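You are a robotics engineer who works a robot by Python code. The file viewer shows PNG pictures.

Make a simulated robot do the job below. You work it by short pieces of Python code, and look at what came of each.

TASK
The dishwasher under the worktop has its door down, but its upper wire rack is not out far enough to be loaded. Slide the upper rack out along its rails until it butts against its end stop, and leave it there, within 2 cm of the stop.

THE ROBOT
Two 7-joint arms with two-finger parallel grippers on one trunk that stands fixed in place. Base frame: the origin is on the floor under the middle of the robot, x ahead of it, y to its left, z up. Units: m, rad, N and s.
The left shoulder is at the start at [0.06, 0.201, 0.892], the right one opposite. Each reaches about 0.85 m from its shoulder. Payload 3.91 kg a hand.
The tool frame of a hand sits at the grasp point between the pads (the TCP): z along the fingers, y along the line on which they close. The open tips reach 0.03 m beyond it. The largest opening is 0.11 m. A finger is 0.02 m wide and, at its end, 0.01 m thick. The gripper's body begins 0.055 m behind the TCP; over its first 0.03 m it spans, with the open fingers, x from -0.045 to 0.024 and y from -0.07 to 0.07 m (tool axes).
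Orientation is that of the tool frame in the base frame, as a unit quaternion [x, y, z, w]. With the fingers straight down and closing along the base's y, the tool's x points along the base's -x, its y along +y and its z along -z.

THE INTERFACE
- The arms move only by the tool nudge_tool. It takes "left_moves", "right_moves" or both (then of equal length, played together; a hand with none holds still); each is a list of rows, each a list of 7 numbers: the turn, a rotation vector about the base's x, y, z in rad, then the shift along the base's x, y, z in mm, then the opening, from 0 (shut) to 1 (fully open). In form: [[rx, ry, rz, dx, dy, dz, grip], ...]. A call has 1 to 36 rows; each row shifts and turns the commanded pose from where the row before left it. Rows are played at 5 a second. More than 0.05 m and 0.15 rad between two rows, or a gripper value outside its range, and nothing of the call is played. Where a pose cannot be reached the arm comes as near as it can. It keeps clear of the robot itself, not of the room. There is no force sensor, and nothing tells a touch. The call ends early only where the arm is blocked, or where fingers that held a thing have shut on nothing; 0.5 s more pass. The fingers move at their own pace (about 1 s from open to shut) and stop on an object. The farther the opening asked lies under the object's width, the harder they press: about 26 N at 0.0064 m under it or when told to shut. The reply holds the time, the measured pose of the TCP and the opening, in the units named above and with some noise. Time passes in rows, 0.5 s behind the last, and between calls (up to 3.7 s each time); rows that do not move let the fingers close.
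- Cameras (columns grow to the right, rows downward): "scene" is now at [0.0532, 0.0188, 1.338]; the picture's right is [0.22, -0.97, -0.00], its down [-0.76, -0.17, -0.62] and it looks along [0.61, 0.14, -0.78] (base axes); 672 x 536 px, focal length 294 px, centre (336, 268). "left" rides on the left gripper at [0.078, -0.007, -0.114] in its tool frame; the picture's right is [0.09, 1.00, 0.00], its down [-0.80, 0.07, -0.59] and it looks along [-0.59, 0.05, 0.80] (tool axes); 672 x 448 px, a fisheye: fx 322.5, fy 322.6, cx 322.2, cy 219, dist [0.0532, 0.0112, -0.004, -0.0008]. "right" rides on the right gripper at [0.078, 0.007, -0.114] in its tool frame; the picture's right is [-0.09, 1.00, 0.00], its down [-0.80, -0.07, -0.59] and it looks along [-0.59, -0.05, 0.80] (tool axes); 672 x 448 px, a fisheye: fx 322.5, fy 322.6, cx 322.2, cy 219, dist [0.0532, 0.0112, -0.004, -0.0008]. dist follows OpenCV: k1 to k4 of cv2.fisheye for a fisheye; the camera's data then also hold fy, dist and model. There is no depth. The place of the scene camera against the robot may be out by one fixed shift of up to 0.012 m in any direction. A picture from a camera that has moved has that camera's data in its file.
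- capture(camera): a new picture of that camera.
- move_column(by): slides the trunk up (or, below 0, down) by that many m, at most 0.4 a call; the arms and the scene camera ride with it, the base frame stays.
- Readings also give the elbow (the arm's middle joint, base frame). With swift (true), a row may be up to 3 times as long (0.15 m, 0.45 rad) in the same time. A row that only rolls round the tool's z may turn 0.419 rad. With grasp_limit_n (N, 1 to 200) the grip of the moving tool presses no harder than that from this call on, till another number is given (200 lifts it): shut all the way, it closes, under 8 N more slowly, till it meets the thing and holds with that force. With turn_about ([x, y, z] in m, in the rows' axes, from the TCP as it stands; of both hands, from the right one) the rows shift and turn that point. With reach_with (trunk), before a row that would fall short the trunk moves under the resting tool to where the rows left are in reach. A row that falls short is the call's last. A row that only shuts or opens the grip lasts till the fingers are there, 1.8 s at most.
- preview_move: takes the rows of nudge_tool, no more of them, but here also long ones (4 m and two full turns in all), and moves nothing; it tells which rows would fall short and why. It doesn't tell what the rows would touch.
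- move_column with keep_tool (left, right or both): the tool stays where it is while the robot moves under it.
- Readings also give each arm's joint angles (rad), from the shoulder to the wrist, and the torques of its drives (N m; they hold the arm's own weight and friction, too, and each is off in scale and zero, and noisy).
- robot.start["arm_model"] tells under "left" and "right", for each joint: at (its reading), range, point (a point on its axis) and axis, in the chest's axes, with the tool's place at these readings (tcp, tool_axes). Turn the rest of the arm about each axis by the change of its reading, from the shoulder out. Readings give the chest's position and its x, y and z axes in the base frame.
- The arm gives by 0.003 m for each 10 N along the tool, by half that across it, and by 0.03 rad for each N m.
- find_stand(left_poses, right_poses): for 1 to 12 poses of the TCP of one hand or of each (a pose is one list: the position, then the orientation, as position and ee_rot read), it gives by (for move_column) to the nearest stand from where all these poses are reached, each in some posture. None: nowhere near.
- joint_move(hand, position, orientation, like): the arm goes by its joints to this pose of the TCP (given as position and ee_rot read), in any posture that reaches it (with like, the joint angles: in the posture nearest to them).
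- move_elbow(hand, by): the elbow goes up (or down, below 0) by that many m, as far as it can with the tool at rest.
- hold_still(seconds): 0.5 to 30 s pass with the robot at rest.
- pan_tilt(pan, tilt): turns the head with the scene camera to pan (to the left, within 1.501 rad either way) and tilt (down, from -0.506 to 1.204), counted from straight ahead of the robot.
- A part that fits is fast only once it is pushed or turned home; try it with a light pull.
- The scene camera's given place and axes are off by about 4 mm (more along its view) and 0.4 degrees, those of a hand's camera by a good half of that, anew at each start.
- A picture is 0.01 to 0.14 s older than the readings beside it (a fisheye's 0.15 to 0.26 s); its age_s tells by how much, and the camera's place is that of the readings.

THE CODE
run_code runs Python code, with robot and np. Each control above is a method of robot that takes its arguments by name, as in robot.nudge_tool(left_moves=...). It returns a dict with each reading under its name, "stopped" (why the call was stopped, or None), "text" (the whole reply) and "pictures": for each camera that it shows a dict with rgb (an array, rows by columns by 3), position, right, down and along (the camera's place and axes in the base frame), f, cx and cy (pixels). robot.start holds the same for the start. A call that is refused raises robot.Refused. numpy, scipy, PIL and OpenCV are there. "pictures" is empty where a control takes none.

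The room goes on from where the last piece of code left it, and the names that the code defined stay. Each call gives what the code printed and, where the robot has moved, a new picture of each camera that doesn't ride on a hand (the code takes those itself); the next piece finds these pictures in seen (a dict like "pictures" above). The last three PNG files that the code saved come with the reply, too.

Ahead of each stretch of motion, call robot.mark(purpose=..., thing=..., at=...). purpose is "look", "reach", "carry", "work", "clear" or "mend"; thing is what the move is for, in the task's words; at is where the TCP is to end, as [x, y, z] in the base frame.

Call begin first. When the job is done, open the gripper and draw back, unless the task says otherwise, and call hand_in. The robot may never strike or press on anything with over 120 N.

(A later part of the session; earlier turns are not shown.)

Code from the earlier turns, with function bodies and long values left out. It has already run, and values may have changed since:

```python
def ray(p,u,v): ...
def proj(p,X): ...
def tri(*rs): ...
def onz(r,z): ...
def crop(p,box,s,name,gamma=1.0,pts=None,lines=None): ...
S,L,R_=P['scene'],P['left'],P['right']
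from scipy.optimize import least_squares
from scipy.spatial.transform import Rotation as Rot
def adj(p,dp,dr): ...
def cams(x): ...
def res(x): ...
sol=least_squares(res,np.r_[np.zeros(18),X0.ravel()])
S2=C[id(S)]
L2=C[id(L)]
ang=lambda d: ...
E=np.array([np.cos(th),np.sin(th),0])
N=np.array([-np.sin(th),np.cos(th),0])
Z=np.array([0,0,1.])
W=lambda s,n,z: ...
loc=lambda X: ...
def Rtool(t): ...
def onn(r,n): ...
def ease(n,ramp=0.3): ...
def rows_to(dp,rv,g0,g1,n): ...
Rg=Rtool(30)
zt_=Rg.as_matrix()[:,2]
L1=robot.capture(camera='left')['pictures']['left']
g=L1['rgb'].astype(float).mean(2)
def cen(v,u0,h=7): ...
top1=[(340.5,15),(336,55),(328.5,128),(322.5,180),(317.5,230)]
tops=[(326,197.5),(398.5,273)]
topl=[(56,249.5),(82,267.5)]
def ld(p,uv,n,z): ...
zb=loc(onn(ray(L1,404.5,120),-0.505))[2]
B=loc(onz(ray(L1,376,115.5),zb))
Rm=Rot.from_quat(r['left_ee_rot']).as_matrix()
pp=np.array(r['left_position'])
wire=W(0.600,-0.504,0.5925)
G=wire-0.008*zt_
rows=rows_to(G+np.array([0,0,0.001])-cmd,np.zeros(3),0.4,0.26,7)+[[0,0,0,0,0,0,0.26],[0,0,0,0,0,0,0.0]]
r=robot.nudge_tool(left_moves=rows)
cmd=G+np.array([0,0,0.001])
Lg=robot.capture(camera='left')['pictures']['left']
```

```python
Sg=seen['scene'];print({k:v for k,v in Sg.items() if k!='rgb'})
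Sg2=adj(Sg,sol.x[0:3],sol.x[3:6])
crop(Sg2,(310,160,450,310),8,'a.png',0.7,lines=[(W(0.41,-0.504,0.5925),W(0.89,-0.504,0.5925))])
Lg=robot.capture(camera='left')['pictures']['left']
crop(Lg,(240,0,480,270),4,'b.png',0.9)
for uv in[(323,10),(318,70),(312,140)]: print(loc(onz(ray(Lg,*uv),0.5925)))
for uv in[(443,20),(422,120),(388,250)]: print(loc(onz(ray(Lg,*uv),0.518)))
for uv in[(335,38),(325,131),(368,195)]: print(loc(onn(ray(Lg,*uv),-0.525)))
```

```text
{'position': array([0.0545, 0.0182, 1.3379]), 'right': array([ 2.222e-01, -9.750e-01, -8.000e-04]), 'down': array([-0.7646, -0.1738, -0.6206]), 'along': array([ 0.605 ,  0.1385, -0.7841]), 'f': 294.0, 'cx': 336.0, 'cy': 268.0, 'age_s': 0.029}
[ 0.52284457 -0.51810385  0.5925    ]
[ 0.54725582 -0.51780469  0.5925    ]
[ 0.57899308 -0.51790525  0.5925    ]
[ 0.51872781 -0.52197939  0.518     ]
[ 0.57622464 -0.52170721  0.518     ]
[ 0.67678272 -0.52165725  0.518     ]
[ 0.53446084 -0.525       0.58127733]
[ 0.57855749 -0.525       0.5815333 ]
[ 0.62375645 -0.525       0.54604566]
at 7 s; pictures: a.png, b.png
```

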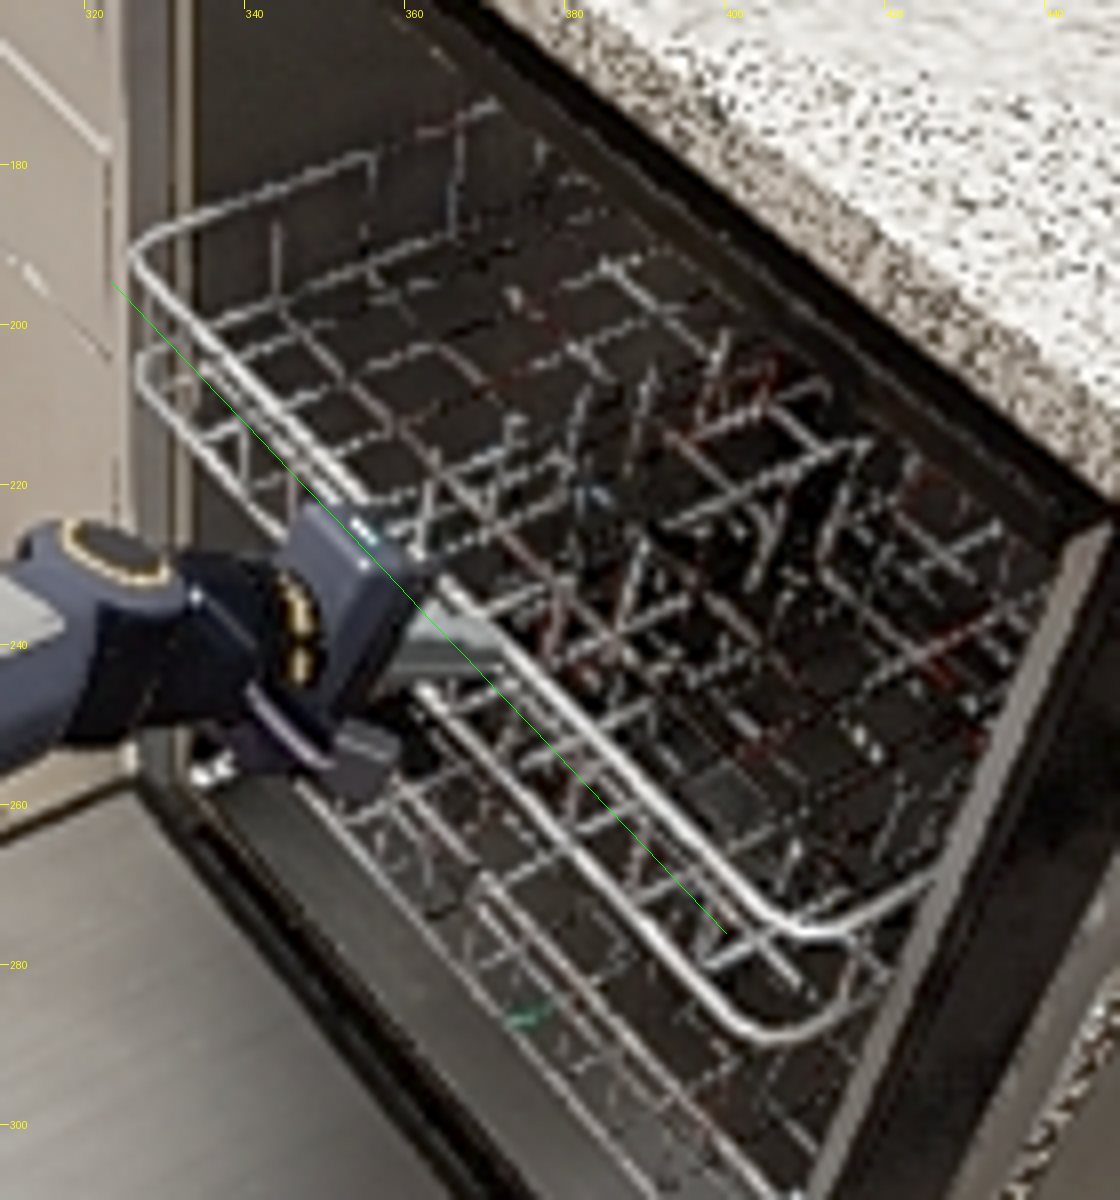

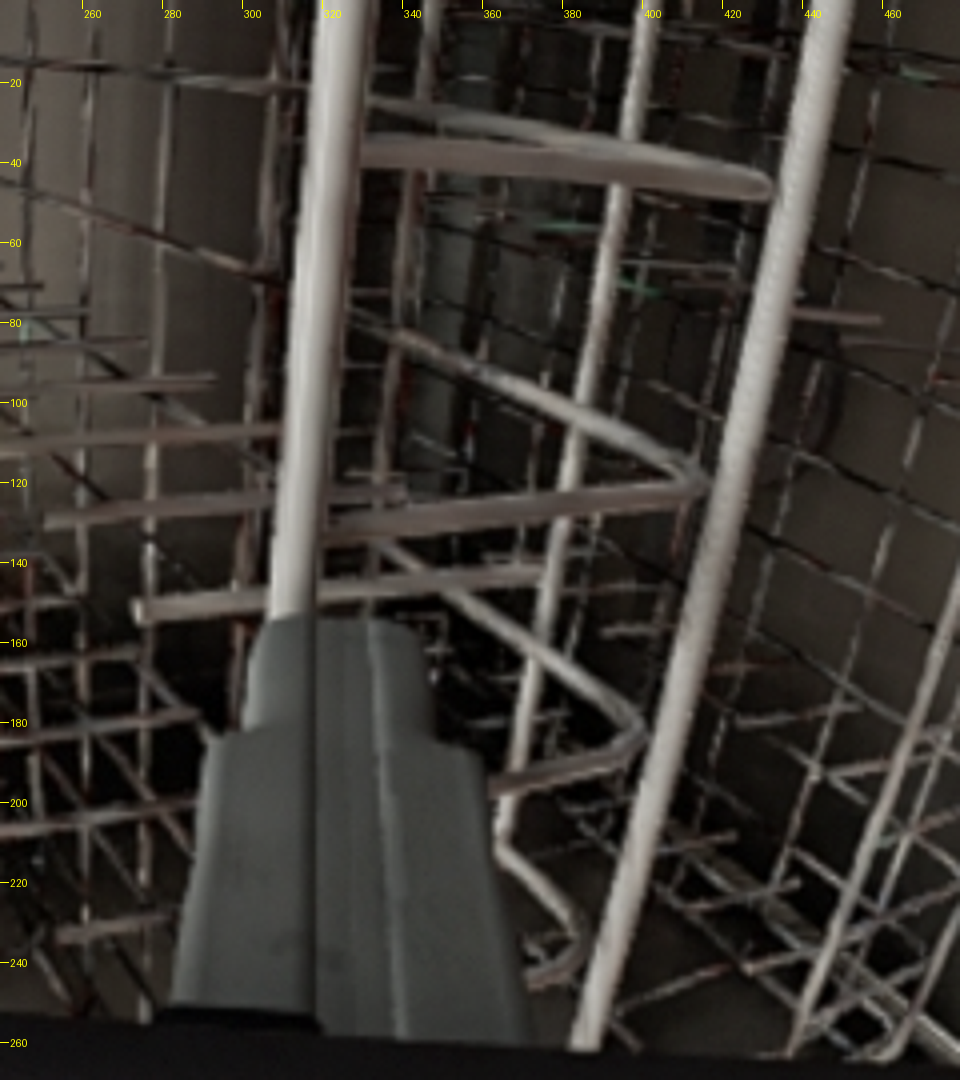

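```python
for uv in[(329,196),(380,249),(403,272)]: print('scene now',loc(onz(ray(Sg2,*uv),0.595)))
for uv in[(326,197.5),(376.5,251),(398.5,273)]: print('scene before',loc(onz(ray(S2,*uv),0.595)))
def lv(p,uv,s,n):
    o,d=ray(p,*uv);m=np.cross(d,Z);m/=np.linalg.norm(m);return (W(s,n,0)-o)@m
def f(x):
    n0,n1,zt,zb,s0,ds,dn=x;r=[]
    r+=[ld(L1,uv,n0,zt)/.0005 for uv in top1[::2]]+[ld(L1,uv,n0,zb)/.0005 for uv in[(425,10),(404.5,120),(395,160)]]
    r+=[ld(Lg,uv,n1,zt)/.0005 for uv in[(325.5,10),(320,70),(313.5,140)]]+[ld(Lg,uv,n1,zb)/.0005 for uv in[(443.5,20),(422.5,120),(388,250)]]
    for i,uv in[(0,(350,35)),(0,(410,41)),(1,(342,99)),(1,(398,96.5)),(2,(334,156)),(2,(385,147.5)),(3,(326,204.5)),(4,(324,245)),(4,(368,230))]: r.append(lv(L1,uv,s0+i*ds,n0-dn)/.0005)
    for i,uv in[(0,(335,37.5)),(0,(425,45.5)),(1,(325,132.5)),(1,(405,123)),(2,(366,196)),(2,(388,190.5))]: r.append(lv(Lg,uv,s0+i*ds,n1-dn)/.0005)
    r+=[(ds-0.0453)/0.0005,(dn-0.004)/0.002,(n0-n1-0.021)/0.002]
    return r
so=least_squares(f,[-0.504,-0.525,0.593,0.518,0.533,0.045,0.004]);print(so.x.round(4),np.round(so.fun,1))
for uv in[(178.5,30),(182,110),(190,180)]: print('back wire',loc(onz(ray(Lg,*uv),so.x[2])))
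for uv in[(202,30),(203,110),(209,180)]: print('back wire L1',loc(onz(ray(L1,*uv),so.x[2])))
# worktop edge and machine's top lip
crop(L,(0,330,160,448),6,'a.png',0.7)
crop(L1,(0,0,200,448),3,'b.png',0.6)
crop(S,(300,90,480,260),6,'c.png',0.7)
```

```text
scene now [ 0.86861336 -0.51736943  0.595     ]
scene now [ 0.53443528 -0.51794273  0.595     ]
scene now [ 0.41713816 -0.52049764  0.595     ]
scene before [ 0.8674645  -0.50218711  0.595     ]
scene before [ 0.53363633 -0.5021496   0.595     ]
scene before [ 0.4216844  -0.50548148  0.595     ]
[-0.5089 -0.524   0.5884  0.5148  0.534   0.0455  0.0023] [-1.  -0.7 -0.9 -0.4  1.3  0.2  1.   1.   0.6 -0.6 -0.1 -0.6 -0.1 -0.
 -0.2 -0.7 -0.  -0.8 -0.5  1.6 -0.4  0.7  0.2  0.7 -0.4  0.2  0.2  0.5
 -0.9 -3. ]
back wire [ 0.56157691 -1.00230423  0.58843602]
back wire [ 0.71754418 -1.03982865  0.58843602]
back wire [ 0.88380417 -1.05347756  0.58843602]
back wire L1 [ 0.56693132 -0.97879655  0.58843602]
back wire L1 [ 0.73874714 -1.01252589  0.58843602]
back wire L1 [ 0.91903489 -1.02041946  0.58843602]
at 7 s; pictures: a.png, b.png, c.png
```

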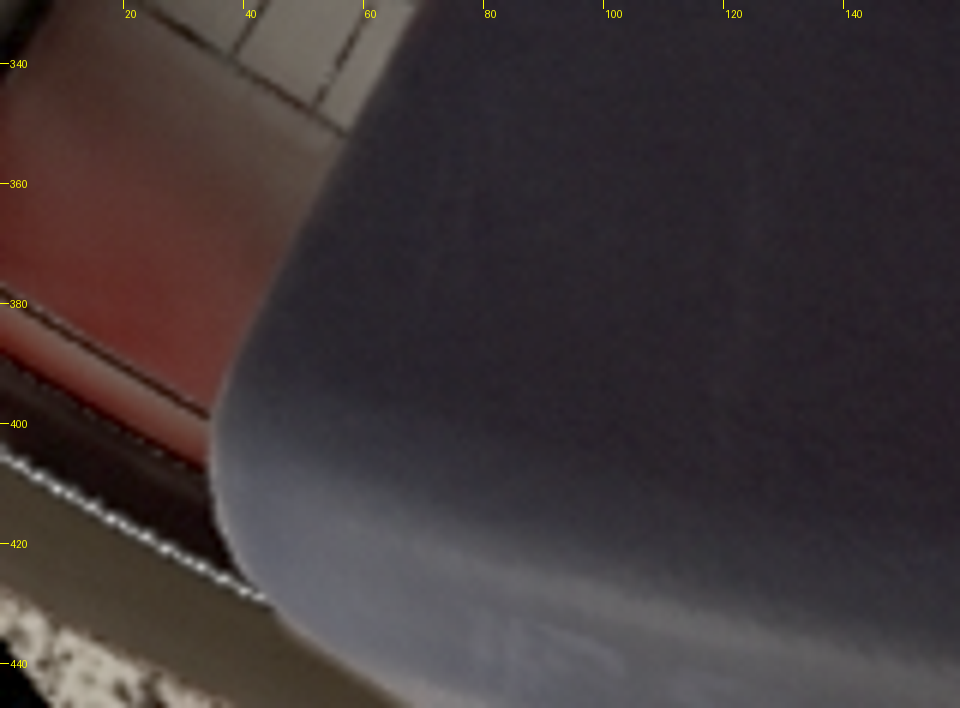

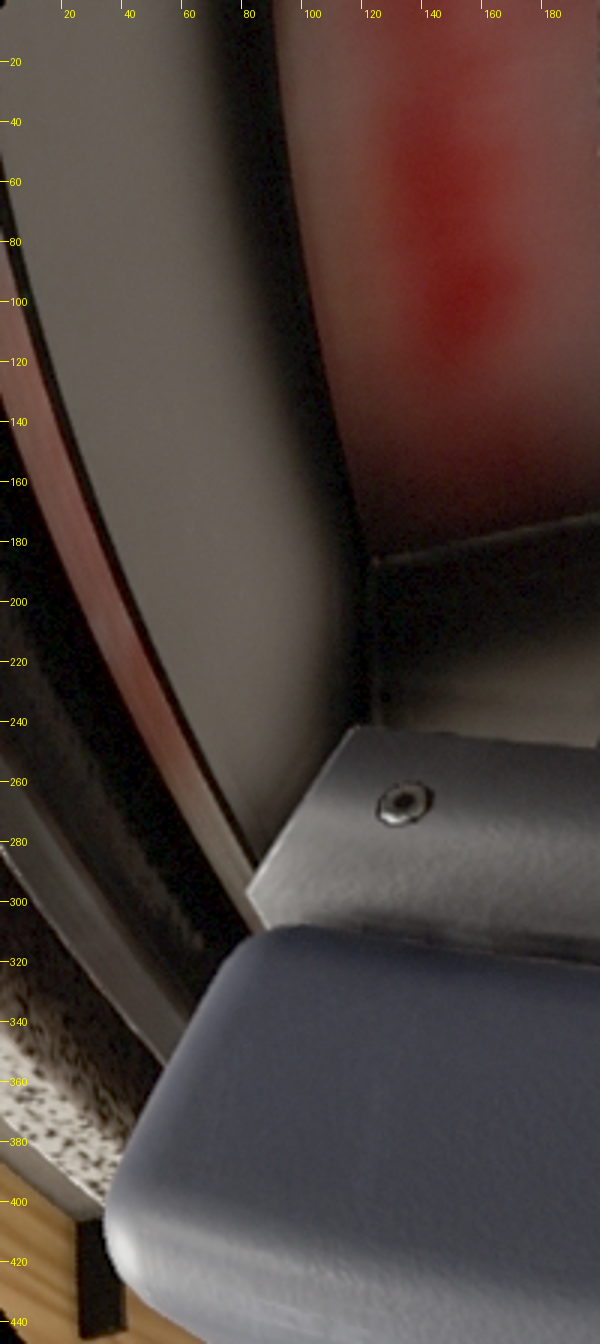

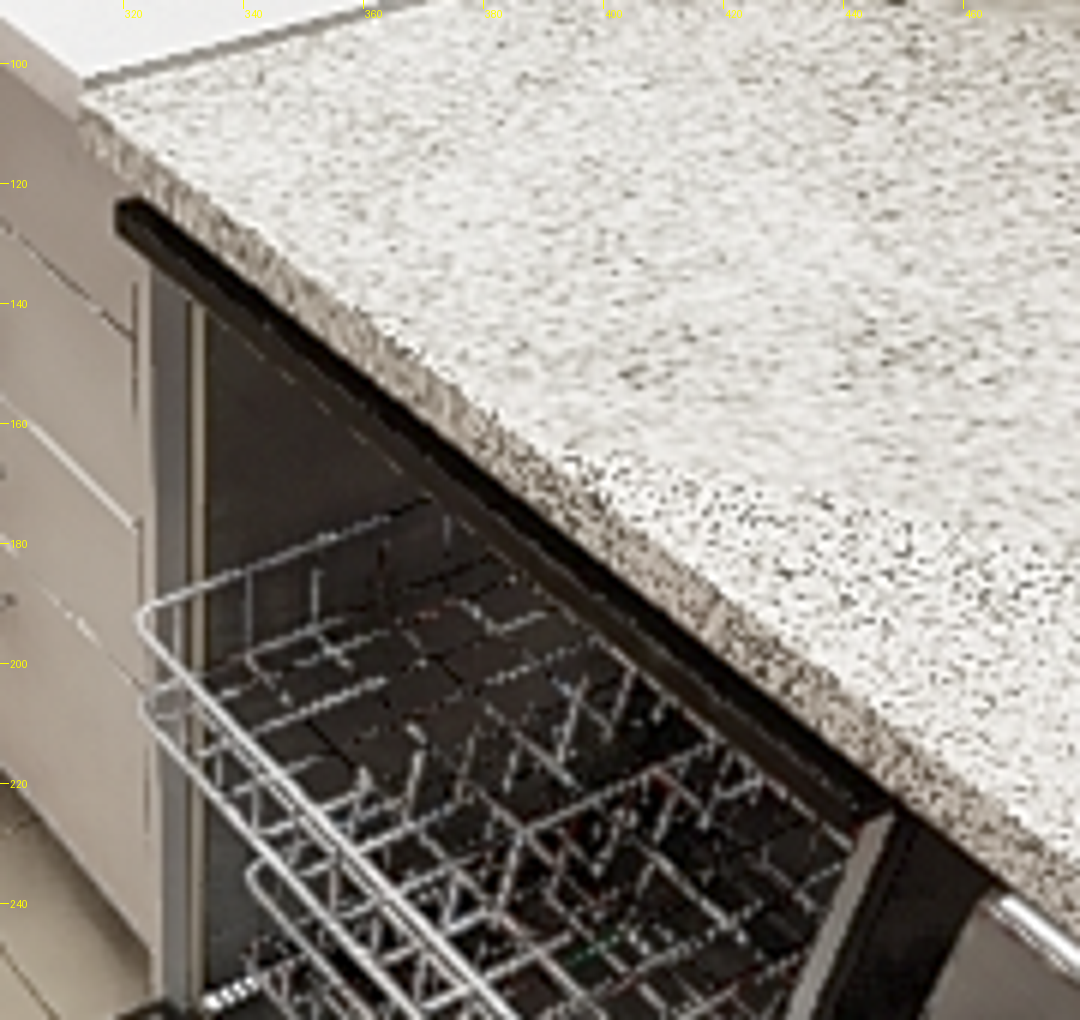

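```python
f=lambda x:[ld(L1,uv,*x) for uv in[(0,281),(48,365)]]+[ld(L2,uv,*x) for uv in[(0,405),(43,429)]]+[ld(S2,(319,124),*x)]
q=least_squares(f,[-0.5,0.85]);print('lip top front',q.x,q.fun.round(4))
print('lip low',loc(onn(ray(L1,0,255),q.x[0])),loc(onn(ray(L1,55,355),q.x[0])))
def Rtool2(t,lean):
    return Rtool(t)*Rot.from_rotvec([0,-np.radians(lean),0])
nw,zw=-0.526,0.589
for s,t,ln in[(0.556,65,0),(0.556,65,15),(0.556,65,20),(0.556,65,25),(0.556,60,15),(0.556,70,25)]:
    R2=Rtool2(t,ln);G2=W(s,nw+0.007,zw);z2=R2.as_matrix()[:,2]
    rows=[list((R2*Rg.inv()).as_rotvec())+list((G2+0.055*Z+0.012*N-cmd)*1000)+[0.4],[0,0,0]+list(-55*Z-12*N)+[0.4],[0,0,0]+list(N*200)+[0.4],[0,0,0]+list(N*220)+[0.4]]
    print(s,t,ln,loc(z2).round(2),'wrist',loc(G2-0.205*z2).round(3),robot.preview_move(left_moves=[[float(x) for x in w] for w in rows])['text'])
```

```text
lip top front [-0.52049629  0.8538743 ] [ 0.0069 -0.0063 -0.0003 -0.0006  0.0003]
lip low [ 0.64852441 -0.52049629  0.83319139] [ 0.76709049 -0.52049629  0.84775667]
0.556 65 0 [ 0.   -0.42 -0.91] wrist [ 0.556 -0.432  0.775] left hand would fall short: row 2 (row 2: joint 4 at its end (1 is at the shoulder); short by 0.015 m and 0.0 rad; another posture of the arm reaches the last pose; with reach_with the robot looks for a place from which the rows are in reach)
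0.556 65 15 [ 0.26 -0.41 -0.88] wrist [ 0.503 -0.435  0.768] every row is in reach
0.556 65 20 [ 0.34 -0.4  -0.85] wrist [ 0.486 -0.438  0.764] every row is in reach
0.556 65 25 [ 0.42 -0.38 -0.82] wrist [ 0.469 -0.44   0.757] every row is in reach
0.556 60 15 [ 0.26 -0.48 -0.84] wrist [ 0.503 -0.42   0.76 ] every row is in reach
0.556 70 25 [ 0.42 -0.31 -0.85] wrist [ 0.469 -0.455  0.764] every row is in reach
at 7 s; pictures: scene
```

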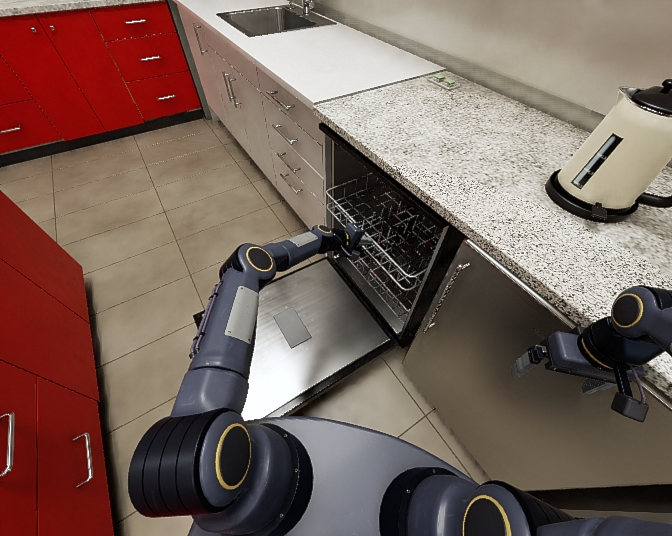

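```python
R2=Rtool2(60,18);z2=R2.as_matrix()[:,2]
G2=W(0.554,nw+0.011,zw-0.003)
ctrl=[cmd,cmd-0.055*zt_+0.02*Z,G2-0.10*z2,G2]
bez=lambda t:(1-t)**3*ctrl[0]+3*(1-t)**2*t*ctrl[1]+3*(1-t)*t*t*ctrl[2]+t**3*ctrl[3]
n=14;ts=np.r_[0,np.cumsum(ease(n,0.2))]
sm=lambda x:(lambda y:y*y*(3-2*y))(np.clip(x,0,1))
rv=(R2*Rg.inv()).as_rotvec();rows=[]
for i in range(n):
    a0,a1=sm(ts[i]/0.75),sm(ts[i+1]/0.75);gq=0.47*sm((ts[i+1]-0.05)/0.4)
    rows.append([float(x) for x in list(rv*(a1-a0))+list((bez(ts[i+1])-bez(ts[i]))*1000)+[gq]])
    M=(Rot.from_rotvec(rv*a1)*Rg).as_matrix();h=gq*0.055;p=bez(ts[i+1])
    print(i,[(loc(p+M@[0.01,y,0.03])[1:]-[nw,zw]).round(3) for y in(-h-.01,-h,h)],loc(p-0.205*M[:,2]).round(3))
print(robot.preview_move(left_moves=rows)['text'])
```

```text
0 [array([-0.   ,  0.004]), array([ 0.005, -0.005]), array([ 0.005, -0.005])] [ 0.6   -0.318  0.702]
1 [array([0.007, 0.011]), array([0.012, 0.003]), array([0.012, 0.002])] [ 0.598 -0.312  0.712]
2 [array([0.013, 0.024]), array([0.019, 0.015]), array([0.023, 0.008])] [ 0.588 -0.308  0.73 ]
3 [array([0.015, 0.036]), array([0.021, 0.028]), array([0.035, 0.009])] [ 0.574 -0.311  0.75 ]
4 [array([0.013, 0.046]), array([0.02 , 0.038]), array([0.046, 0.009])] [ 0.556 -0.319  0.769]
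5 [array([0.01, 0.05]), array([0.017, 0.043]), array([0.054, 0.009])] [ 0.537 -0.332  0.786]
6 [array([0.008, 0.048]), array([0.016, 0.042]), array([0.057, 0.011])] [ 0.518 -0.348  0.798]
7 [array([0.005, 0.044]), array([0.013, 0.039]), array([0.056, 0.01 ])] [ 0.502 -0.364  0.804]
8 [array([-0.   ,  0.038]), array([0.008, 0.033]), array([0.053, 0.006])] [ 0.49  -0.379  0.803]
9 [array([-0.007,  0.03 ]), array([0.001, 0.025]), array([ 0.046, -0.001])] [ 0.484 -0.389  0.797]
10 [array([-0.016,  0.018]), array([-0.008,  0.013]), array([ 0.037, -0.013])] [ 0.483 -0.398  0.786]
11 [array([-0.027,  0.003]), array([-0.018, -0.002]), array([ 0.027, -0.028])] [ 0.486 -0.408  0.77 ]
12 [array([-0.034, -0.009]), array([-0.025, -0.014]), array([ 0.019, -0.04 ])] [ 0.49  -0.416  0.758]
13 [array([-0.036, -0.012]), array([-0.027, -0.017]), array([ 0.018, -0.043])] [ 0.491 -0.418  0.755]
every row is in reach
at 7 s; pictures: scene
```

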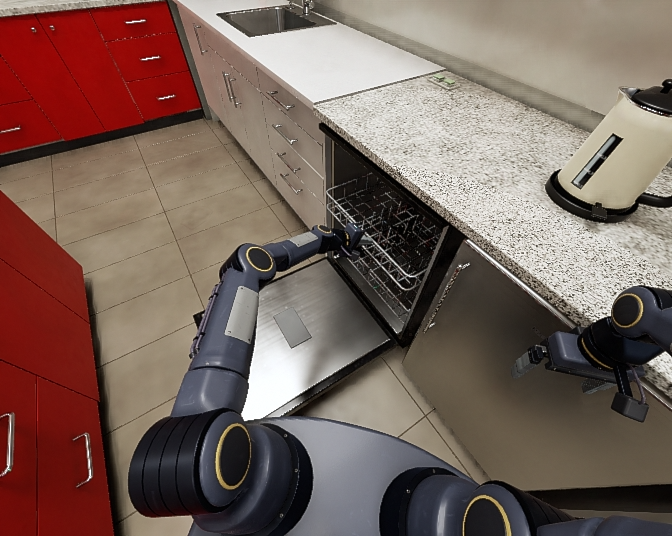

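```python
robot.mark(purpose='mend',thing='upper wire rack of the dishwasher',at=[float(x) for x in G2])
r=robot.nudge_tool(left_moves=rows);print(r['text']);cmd=G2.copy()
print(loc(np.array(r['left_position'])),loc(cmd))
rfree=r
L3=robot.capture(camera='left')['pictures']['left']
crop(L3,(0,0,672,448),2,'a.png',0.8,lines=[(W(0.41,nw,zw),W(0.89,nw,zw)),(W(0.41,nw,0.515),W(0.89,nw,0.515))])
```

```text
t: 10.2
left_position: [0.7548, 0.0263, 0.5848]
left_ee_rot: [-0.401, 0.867, -0.179, 0.237]
left_opening: 0.0514
left_joint angles: [-0.358, 1.611, -0.63, 0.668, 0.466, 0.417, 0.911]
left_joint torques: [-5.92, -16.02, 0.42, -6.17, 0.04, -0.84, -0.1]
left_elbow: [0.3755, 0.086, 0.9176]
right_position: [0.3142, -0.3262, 0.8247]
right_ee_rot: [-0.001, 1.0, 0.0, -0.001]
right_opening: 0.1099
right_joint angles: [0.129, -0.009, -0.138, 2.138, -0.417, 0.958, -0.033]
right_joint torques: [-0.85, -6.01, 1.28, -5.48, -0.13, 0.08, -0.01]
right_elbow: [0.0562, -0.3151, 1.2104]
left joints allow a turn about the tool's z of: [4.538, -2.269]
trunk travel left (down, up): [-0.336, 0.254]
chest position: [0.0015, -0.0004, 0.8927]
chest axes: [[1.0, 0.0, -0.0021], [0.0, 1.0, 0.0009], [0.0021, -0.0009, 1.0]]
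head pan, tilt: [0.223, 0.899]
[ 0.55321933 -0.51416252  0.5848    ] [ 0.554 -0.515  0.586]
at 10 s; pictures: scene, a.png
```

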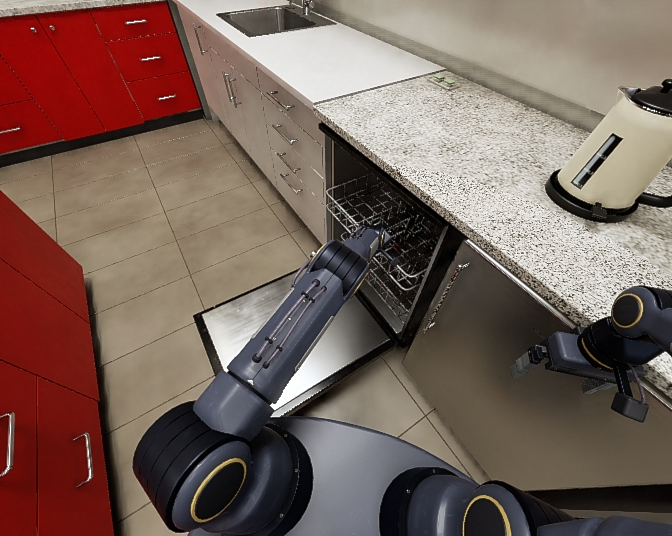

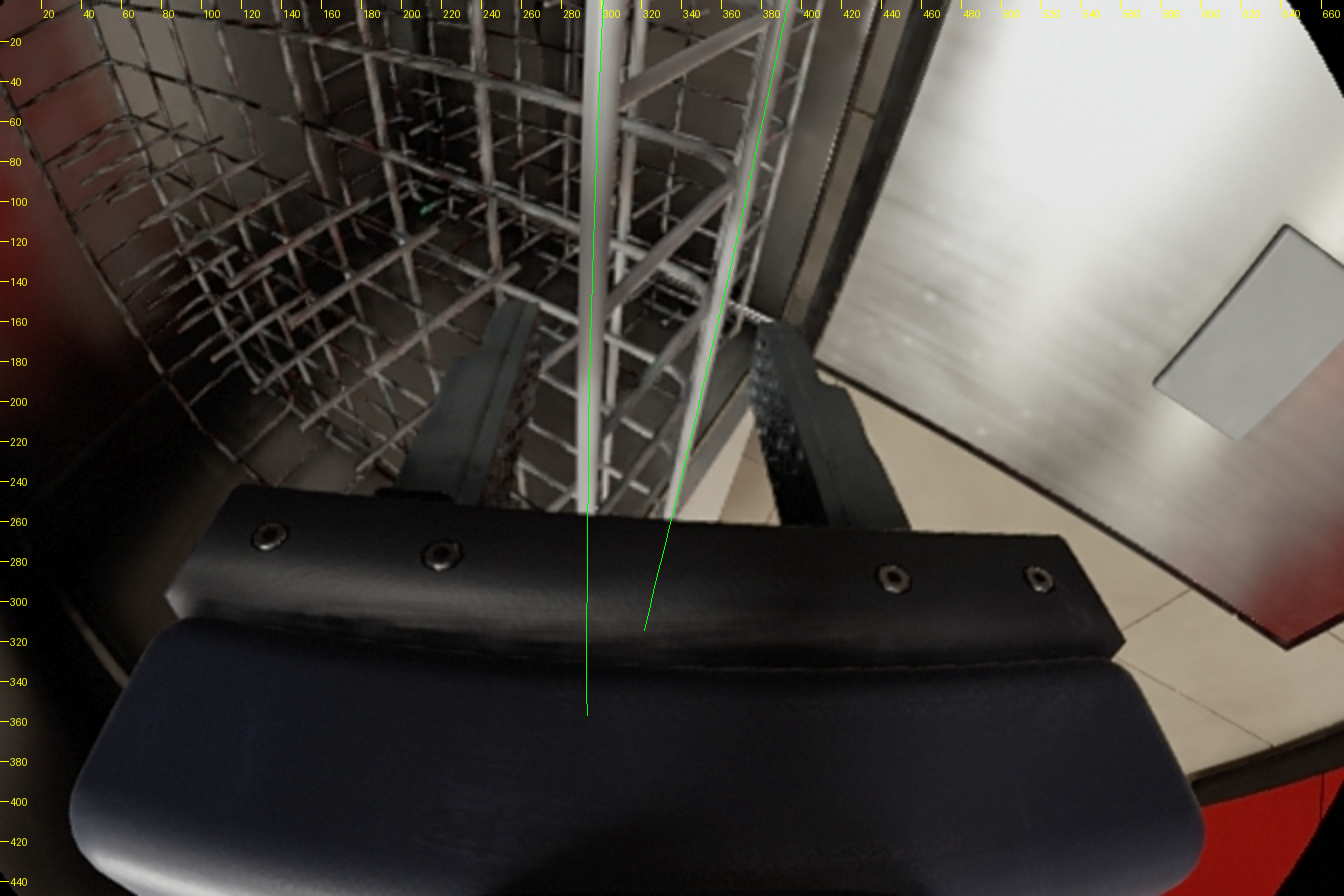

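```python
robot.mark(purpose='reach',thing='upper wire rack of the dishwasher',at=[float(x) for x in G2])
r=robot.nudge_tool(left_moves=[[0,0,0,0,0,0,0.0]]);print(r['text']);rg=r
print(loc(np.array(r['left_position'])),loc(cmd))
L4=robot.capture(camera='left')['pictures']['left']
crop(L4,(0,0,672,448),2,'a.png',0.8,lines=[(W(0.41,nw,zw),W(0.89,nw,zw)),(W(0.41,nw,0.515),W(0.89,nw,0.515))])
print(robot.preview_move(left_moves=[[0,0,0]+[float(x) for x in N*20]+[0]]*21)['text'])
print('lower rack',tri(ray(S2,341,235),ray(L1,428,231)))
```

```text
t: 11.4
left_position: [0.7547, 0.0248, 0.5868]
left_ee_rot: [-0.402, 0.869, -0.169, 0.233]
left_opening: 0.0189
left_joint angles: [-0.365, 1.616, -0.653, 0.649, 0.459, 0.452, 0.937]
left_joint torques: [-4.78, -13.9, 0.11, -5.59, 0.12, -0.8, 0.15]
left_elbow: [0.3738, 0.0864, 0.9197]
right_position: [0.3146, -0.3266, 0.8238]
right_ee_rot: [-0.001, 1.0, 0.001, -0.001]
right_opening: 0.1099
right_joint angles: [0.129, -0.007, -0.138, 2.136, -0.417, 0.958, -0.033]
right_joint torques: [-0.95, -6.0, 1.23, -5.59, -0.12, 0.11, 0.0]
right_elbow: [0.057, -0.3178, 1.2105]
left joints allow a turn about the tool's z of: [4.538, -2.269]
trunk travel left (down, up): [-0.336, 0.254]
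chest position: [0.0012, -0.0006, 0.8927]
chest axes: [[1.0, -0.0001, -0.0017], [0.0001, 1.0, 0.0011], [0.0017, -0.0011, 1.0]]
head pan, tilt: [0.223, 0.899]
[ 0.55208969 -0.51515445  0.5868    ] [ 0.554 -0.515  0.586]
every row is in reach
lower rack (array([0.97300166, 0.18518358, 0.37092146]), [0.019990308341882302, 0.01999030834188231])
at 11 s; pictures: scene, a.png
```

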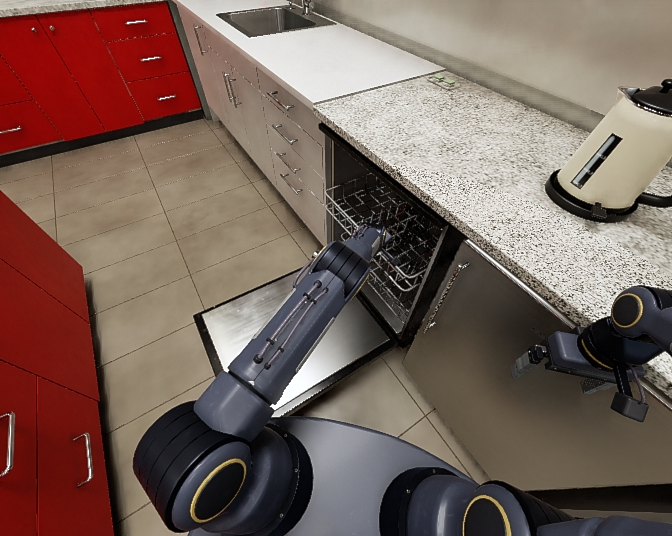

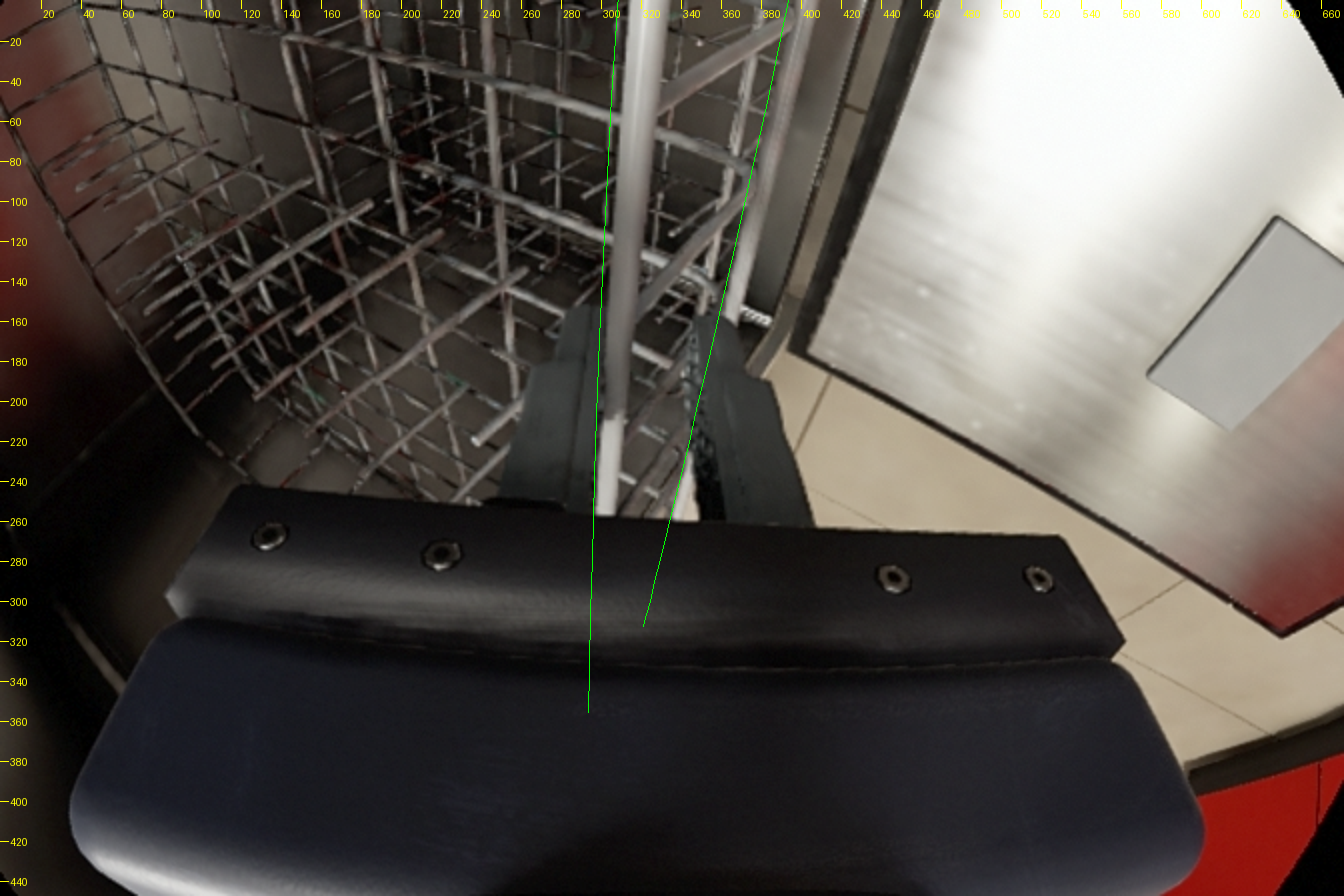

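```python
robot.mark(purpose='work',thing='upper wire rack of the dishwasher',at=[float(x) for x in cmd+N*0.17])
r=robot.nudge_tool(left_moves=rows_to(N*0.17,np.zeros(3),0,0,13));cmd=cmd+N*0.17
print(r['text'])
def st(r):
    e=(loc(np.array(r['left_position']))-loc(cmd))*1000
    dr=loc((Rot.from_quat(r['left_ee_rot'])*R2.inv()).as_rotvec())
    print('n',round(cmd@N,4),'err mm',e.round(1),'rot',dr.round(3),'open',r['left_opening'],r['left_joint torques'],r['stopped'],r['t']);return e
st(r)
L5=robot.capture(camera='left')['pictures']['left']
crop(L5,(0,0,672,448),2,'a.png',0.8)
```

```text
t: 14.2
left_position: [0.6355, 0.1437, 0.5884]
left_ee_rot: [-0.4, 0.869, -0.168, 0.239]
left_opening: 0.0186
left_joint angles: [-0.134, 1.175, -0.241, 1.478, 0.342, -0.077, 0.517]
left_joint torques: [-3.59, -12.43, 1.2, -4.01, 0.16, -0.91, 0.22]
left_elbow: [0.3677, 0.2078, 1.03]
right_position: [0.3146, -0.3263, 0.824]
right_ee_rot: [-0.001, 1.0, 0.0, -0.001]
right_opening: 0.1099
right_joint angles: [0.129, -0.005, -0.138, 2.136, -0.417, 0.958, -0.033]
right_joint torques: [-1.16, -5.58, 1.25, -5.72, -0.12, 0.06, 0.0]
right_elbow: [0.057, -0.3178, 1.2105]
left joints allow a turn about the tool's z of: [6.109, -4.538]
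trunk travel left (down, up): [-0.336, 0.254]
chest position: [0.0013, -0.0011, 0.8927]
chest axes: [[1.0, -0.0001, -0.0015], [0.0001, 1.0, 0.0008], [0.0015, -0.0008, 1.0]]
head pan, tilt: [0.223, 0.899]
n -0.345 err mm [-2.4 -1.8  2.4] rot [ 0.02  -0.011  0.   ] open 0.0186 [-3.59, -12.43, 1.2, -4.01, 0.16, -0.91, 0.22] None 14.2
at 14 s; pictures: scene, a.png
```

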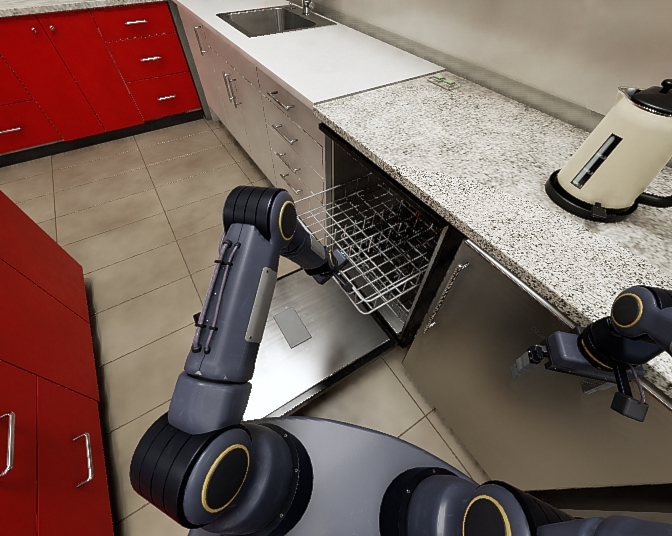

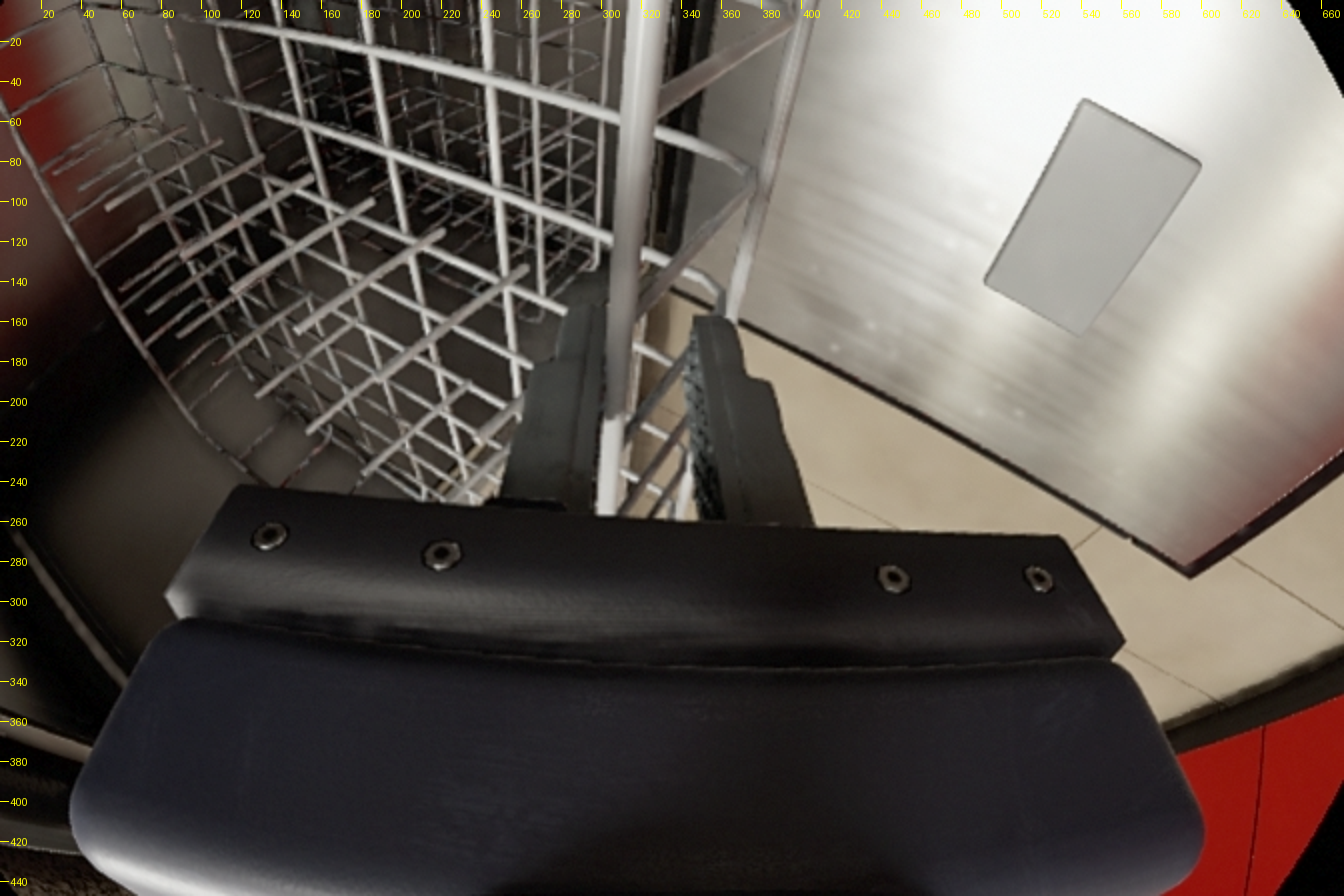

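```python
robot.mark(purpose='work',thing='upper wire rack of the dishwasher',at=[float(x) for x in cmd+N*0.17])
for i in range(15):
    r=robot.nudge_tool(left_moves=[[0,0,0]+[float(x) for x in N*14]+[0]]);cmd=cmd+N*0.014
    e=st(r)
    if r['stopped'] or e[1]<-4.2 or abs(r['left_opening']-0.0186)>0.0015 or abs(e[0])>5 or abs(e[2])>5: break
L6=robot.capture(camera='left')['pictures']['left']
crop(L6,(0,0,672,448),2,'a.png',0.8)
```

```text
n -0.331 err mm [-4.   1.6  2.4] rot [ 0.02  -0.008  0.002] open 0.0186 [-4.64, -11.31, 1.2, -4.81, 0.33, -0.82, 0.29] None 14.8
n -0.317 err mm [-3.5  1.7  2.8] rot [ 0.02  -0.008  0.002] open 0.0186 [-4.57, -11.16, 1.88, -4.28, 0.23, -0.54, 0.28] None 15.4
n -0.303 err mm [-3.   2.4  2.3] rot [ 0.019 -0.008  0.004] open 0.0186 [-4.01, -10.36, 2.09, -3.58, 0.1, -0.21, 0.23] None 16.0
n -0.289 err mm [-2.9  1.   1. ] rot [ 0.019 -0.008  0.004] open 0.0186 [-4.71, -10.62, 2.24, -3.93, 0.15, -0.51, 0.24] None 16.6
n -0.275 err mm [-3.   1.9  1.9] rot [ 0.018 -0.008  0.001] open 0.0186 [-4.79, -10.73, 2.19, -3.69, 0.19, -0.42, 0.26] None 17.1
n -0.261 err mm [-3.6  0.3  3.4] rot [ 0.017 -0.009  0.004] open 0.0185 [-3.75, -9.91, 2.17, -2.87, 0.11, -0.16, 0.24] None 17.7
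n -0.247 err mm [-4.2  1.7  2.1] rot [ 0.017 -0.009  0.004] open 0.0185 [-4.2, -10.52, 2.42, -3.61, 0.03, -0.56, 0.19] None 18.3
n -0.233 err mm [-4.6  1.2  1.7] rot [ 0.017 -0.009  0.004] open 0.0185 [-4.3, -10.58, 2.33, -3.25, 0.06, -0.43, 0.21] None 18.8
n -0.219 err mm [-3.6  1.   3.1] rot [ 0.018 -0.008 -0.   ] open 0.0185 [-3.2, -9.91, 1.85, -3.53, 0.09, -0.51, 0.24] None 19.3
n -0.205 err mm [-3.1  1.6  1.5] rot [ 0.018 -0.008 -0.   ] open 0.0185 [-3.2, -10.03, 1.6, -3.97, 0.12, -0.75, 0.25] None 19.8
n -0.191 err mm [-2.7  0.2  2.4] rot [ 0.02  -0.009  0.   ] open 0.0185 [-2.96, -9.58, 2.05, -3.63, 0.16, -0.58, 0.32] None 20.3
n -0.177 err mm [-3.6 -3.7  2.9] rot [ 0.017 -0.006 -0.001] open 0.0186 [-0.86, -10.74, -0.44, -1.25, 0.57, -0.45, 0.19] None 20.9
n -0.163 err mm [ -3.6 -17.1   3.1] rot [-0.008 -0.004 -0.005] open 0.0194 [7.1, -12.27, -9.47, 3.06, 2.36, 0.87, -0.25] None 21.6
at 22 s; pictures: scene, a.png
```

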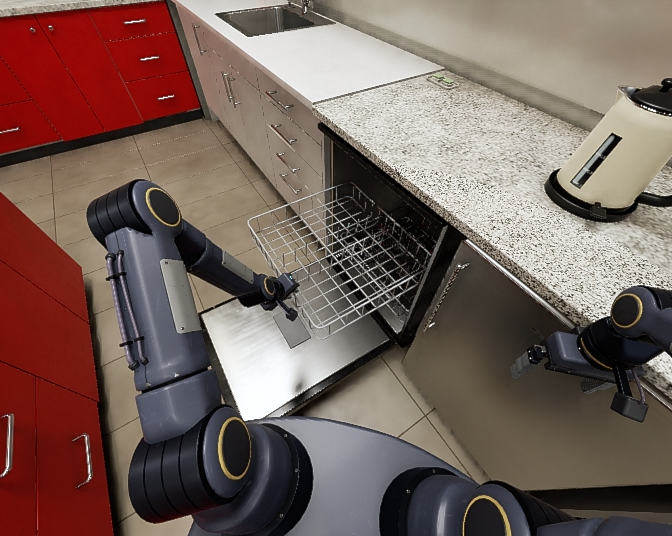

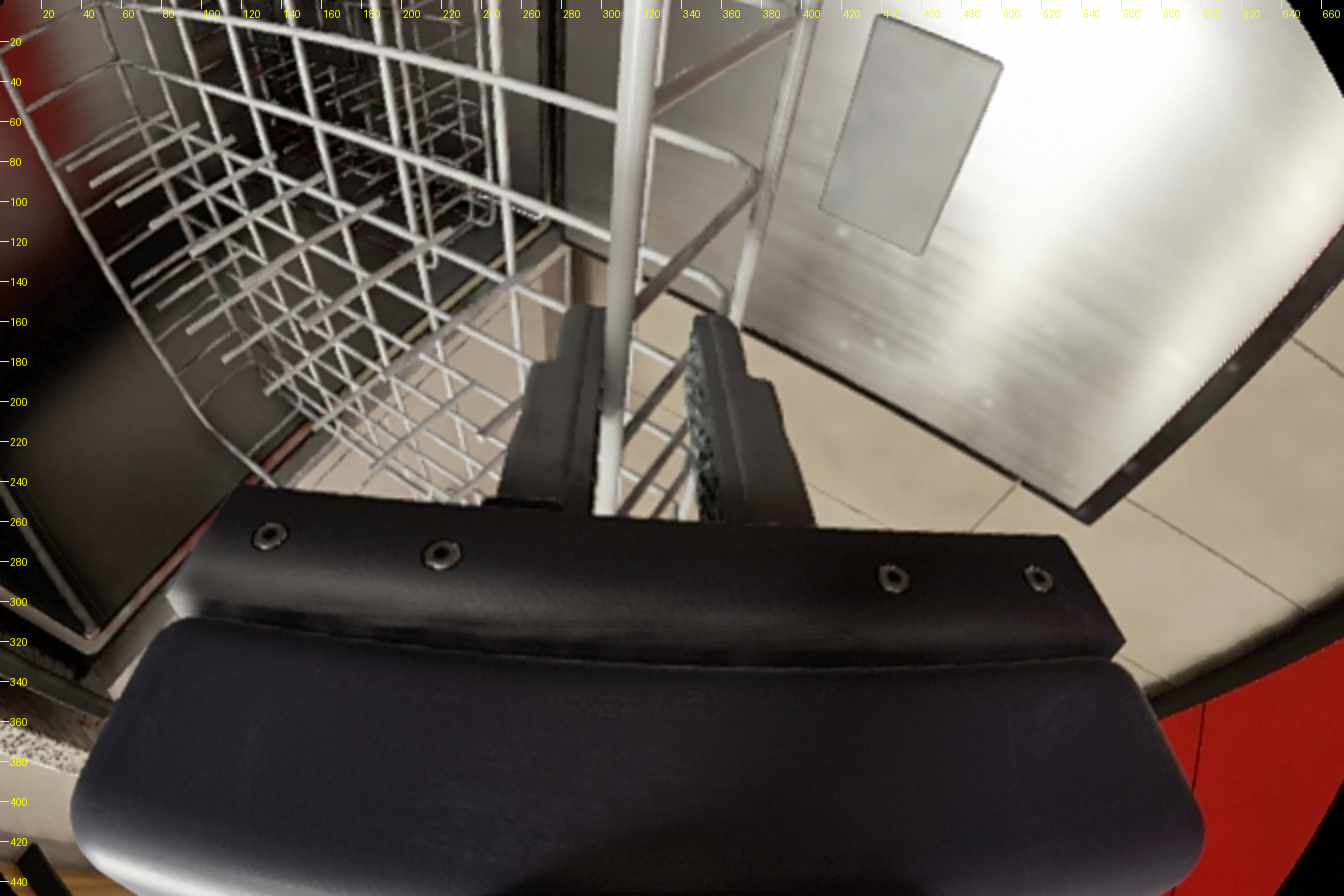

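```python
am=robot.start['arm_model']['left']
def jac(q):
    Pp=[np.array(p) for p in am['point']];A=[np.array(a) for a in am['axis']];t=np.array(am['tcp'])
    for i in range(7):
        M=Rot.from_rotvec(A[i]*(q[i]-am['at'][i])).as_matrix()
        for j in range(i+1,7): Pp[j]=Pp[i]+M@(Pp[j]-Pp[i]);A[j]=M@A[j]
        t=Pp[i]+M@(t-Pp[i])
    return np.array([np.r_[np.cross(A[i],t-Pp[i]),A[i]] for i in range(7)]),t
J,t=jac(r['left_joint angles'])
F=np.linalg.lstsq(J,np.array(r['left_joint torques'])-[-2.96,-9.58,2.05,-3.63,0.16,-0.58,0.32],rcond=None)[0]
print('force',loc(F[:3]).round(1))
Ss=adj(seen['scene'],sol.x[0:3],sol.x[3:6])
f=lambda x:[ld(L1,uv,*x) for uv in[(484,10),(462,120),(440,190)]]+[ld(L2,uv,*x) for uv in[(116,190),(134,206)]]+[ld(S2,uv,*x) for uv in[(346,242.5),(400,299)]]
q=least_squares(f,[-0.57,0.3]);print('lower rack front wire',q.x,q.fun.round(4))
print(loc(np.array(r['left_position'])))
```

```text
force [-11.2  29.4  13.1]
lower rack front wire [-0.6074834   0.29050784] [-0.004   0.0042  0.0037  0.0007 -0.0014  0.0051 -0.0084]
[ 0.55044418 -0.1800589   0.5891    ]
at 22 s; pictures: none, as the robot has not moved
```

```python
d0=-N*0.015-E*0.002+Z*0.001
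back=-z2*0.15
robot.mark(purpose='clear',thing='upper wire rack of the dishwasher',at=[float(x) for x in cmd+d0+back])
rows=[[0,0,0]+[float(x) for x in d0*1000]+[0],[0,0,0,0,0,0,0.5]]+rows_to(back,np.zeros(3),0.5,1.0,9)
print(robot.preview_move(left_moves=rows)['text'])
r=robot.nudge_tool(left_moves=rows);cmd=cmd+d0+back;print(r['text'])
Se=adj(robot.capture(camera='scene')['pictures']['scene'],sol.x[0:3],sol.x[3:6])
Le=robot.capture(camera='left')['pictures']['left']
ln=[(W(0.41,-0.187,zw),W(0.89,-0.187,zw))]
crop(Ss,(230,170,440,350),5,'a.png',0.9,lines=ln)
crop(Se,(230,170,440,350),5,'b.png',0.9,lines=ln)
crop(Le,(0,0,672,448),2,'c.png',0.9,lines=ln)
```

```text
every row is in reach
t: 24.7
left_position: [0.4315, 0.2787, 0.7113]
left_ee_rot: [-0.403, 0.866, -0.175, 0.238]
left_opening: 0.1094
left_joint angles: [0.429, 0.436, 0.072, 2.269, -0.035, -0.185, 0.428]
left_joint torques: [-3.52, -8.0, 2.41, -3.13, 0.02, -0.51, -0.04]
left_elbow: [0.1915, 0.3617, 1.1601]
right_position: [0.3136, -0.3242, 0.8244]
right_ee_rot: [-0.001, 1.0, 0.0, -0.002]
right_opening: 0.1099
right_joint angles: [0.127, -0.003, -0.138, 2.135, -0.417, 0.958, -0.033]
right_joint torques: [-0.85, -5.8, 1.31, -5.37, -0.13, 0.05, 0.0]
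right_elbow: [0.0606, -0.316, 1.2096]
left joints allow a turn about the tool's z of: [5.585, -4.712]
trunk travel left (down, up): [-0.336, 0.254]
chest position: [0.0002, -0.0, 0.8914]
chest axes: [[1.0, 0.0, -0.0012], [0.0, 1.0, 0.0], [0.0012, 0.0, 1.0]]
head pan, tilt: [0.223, 0.899]
at 25 s; pictures: scene, a.png, b.png, c.png
```

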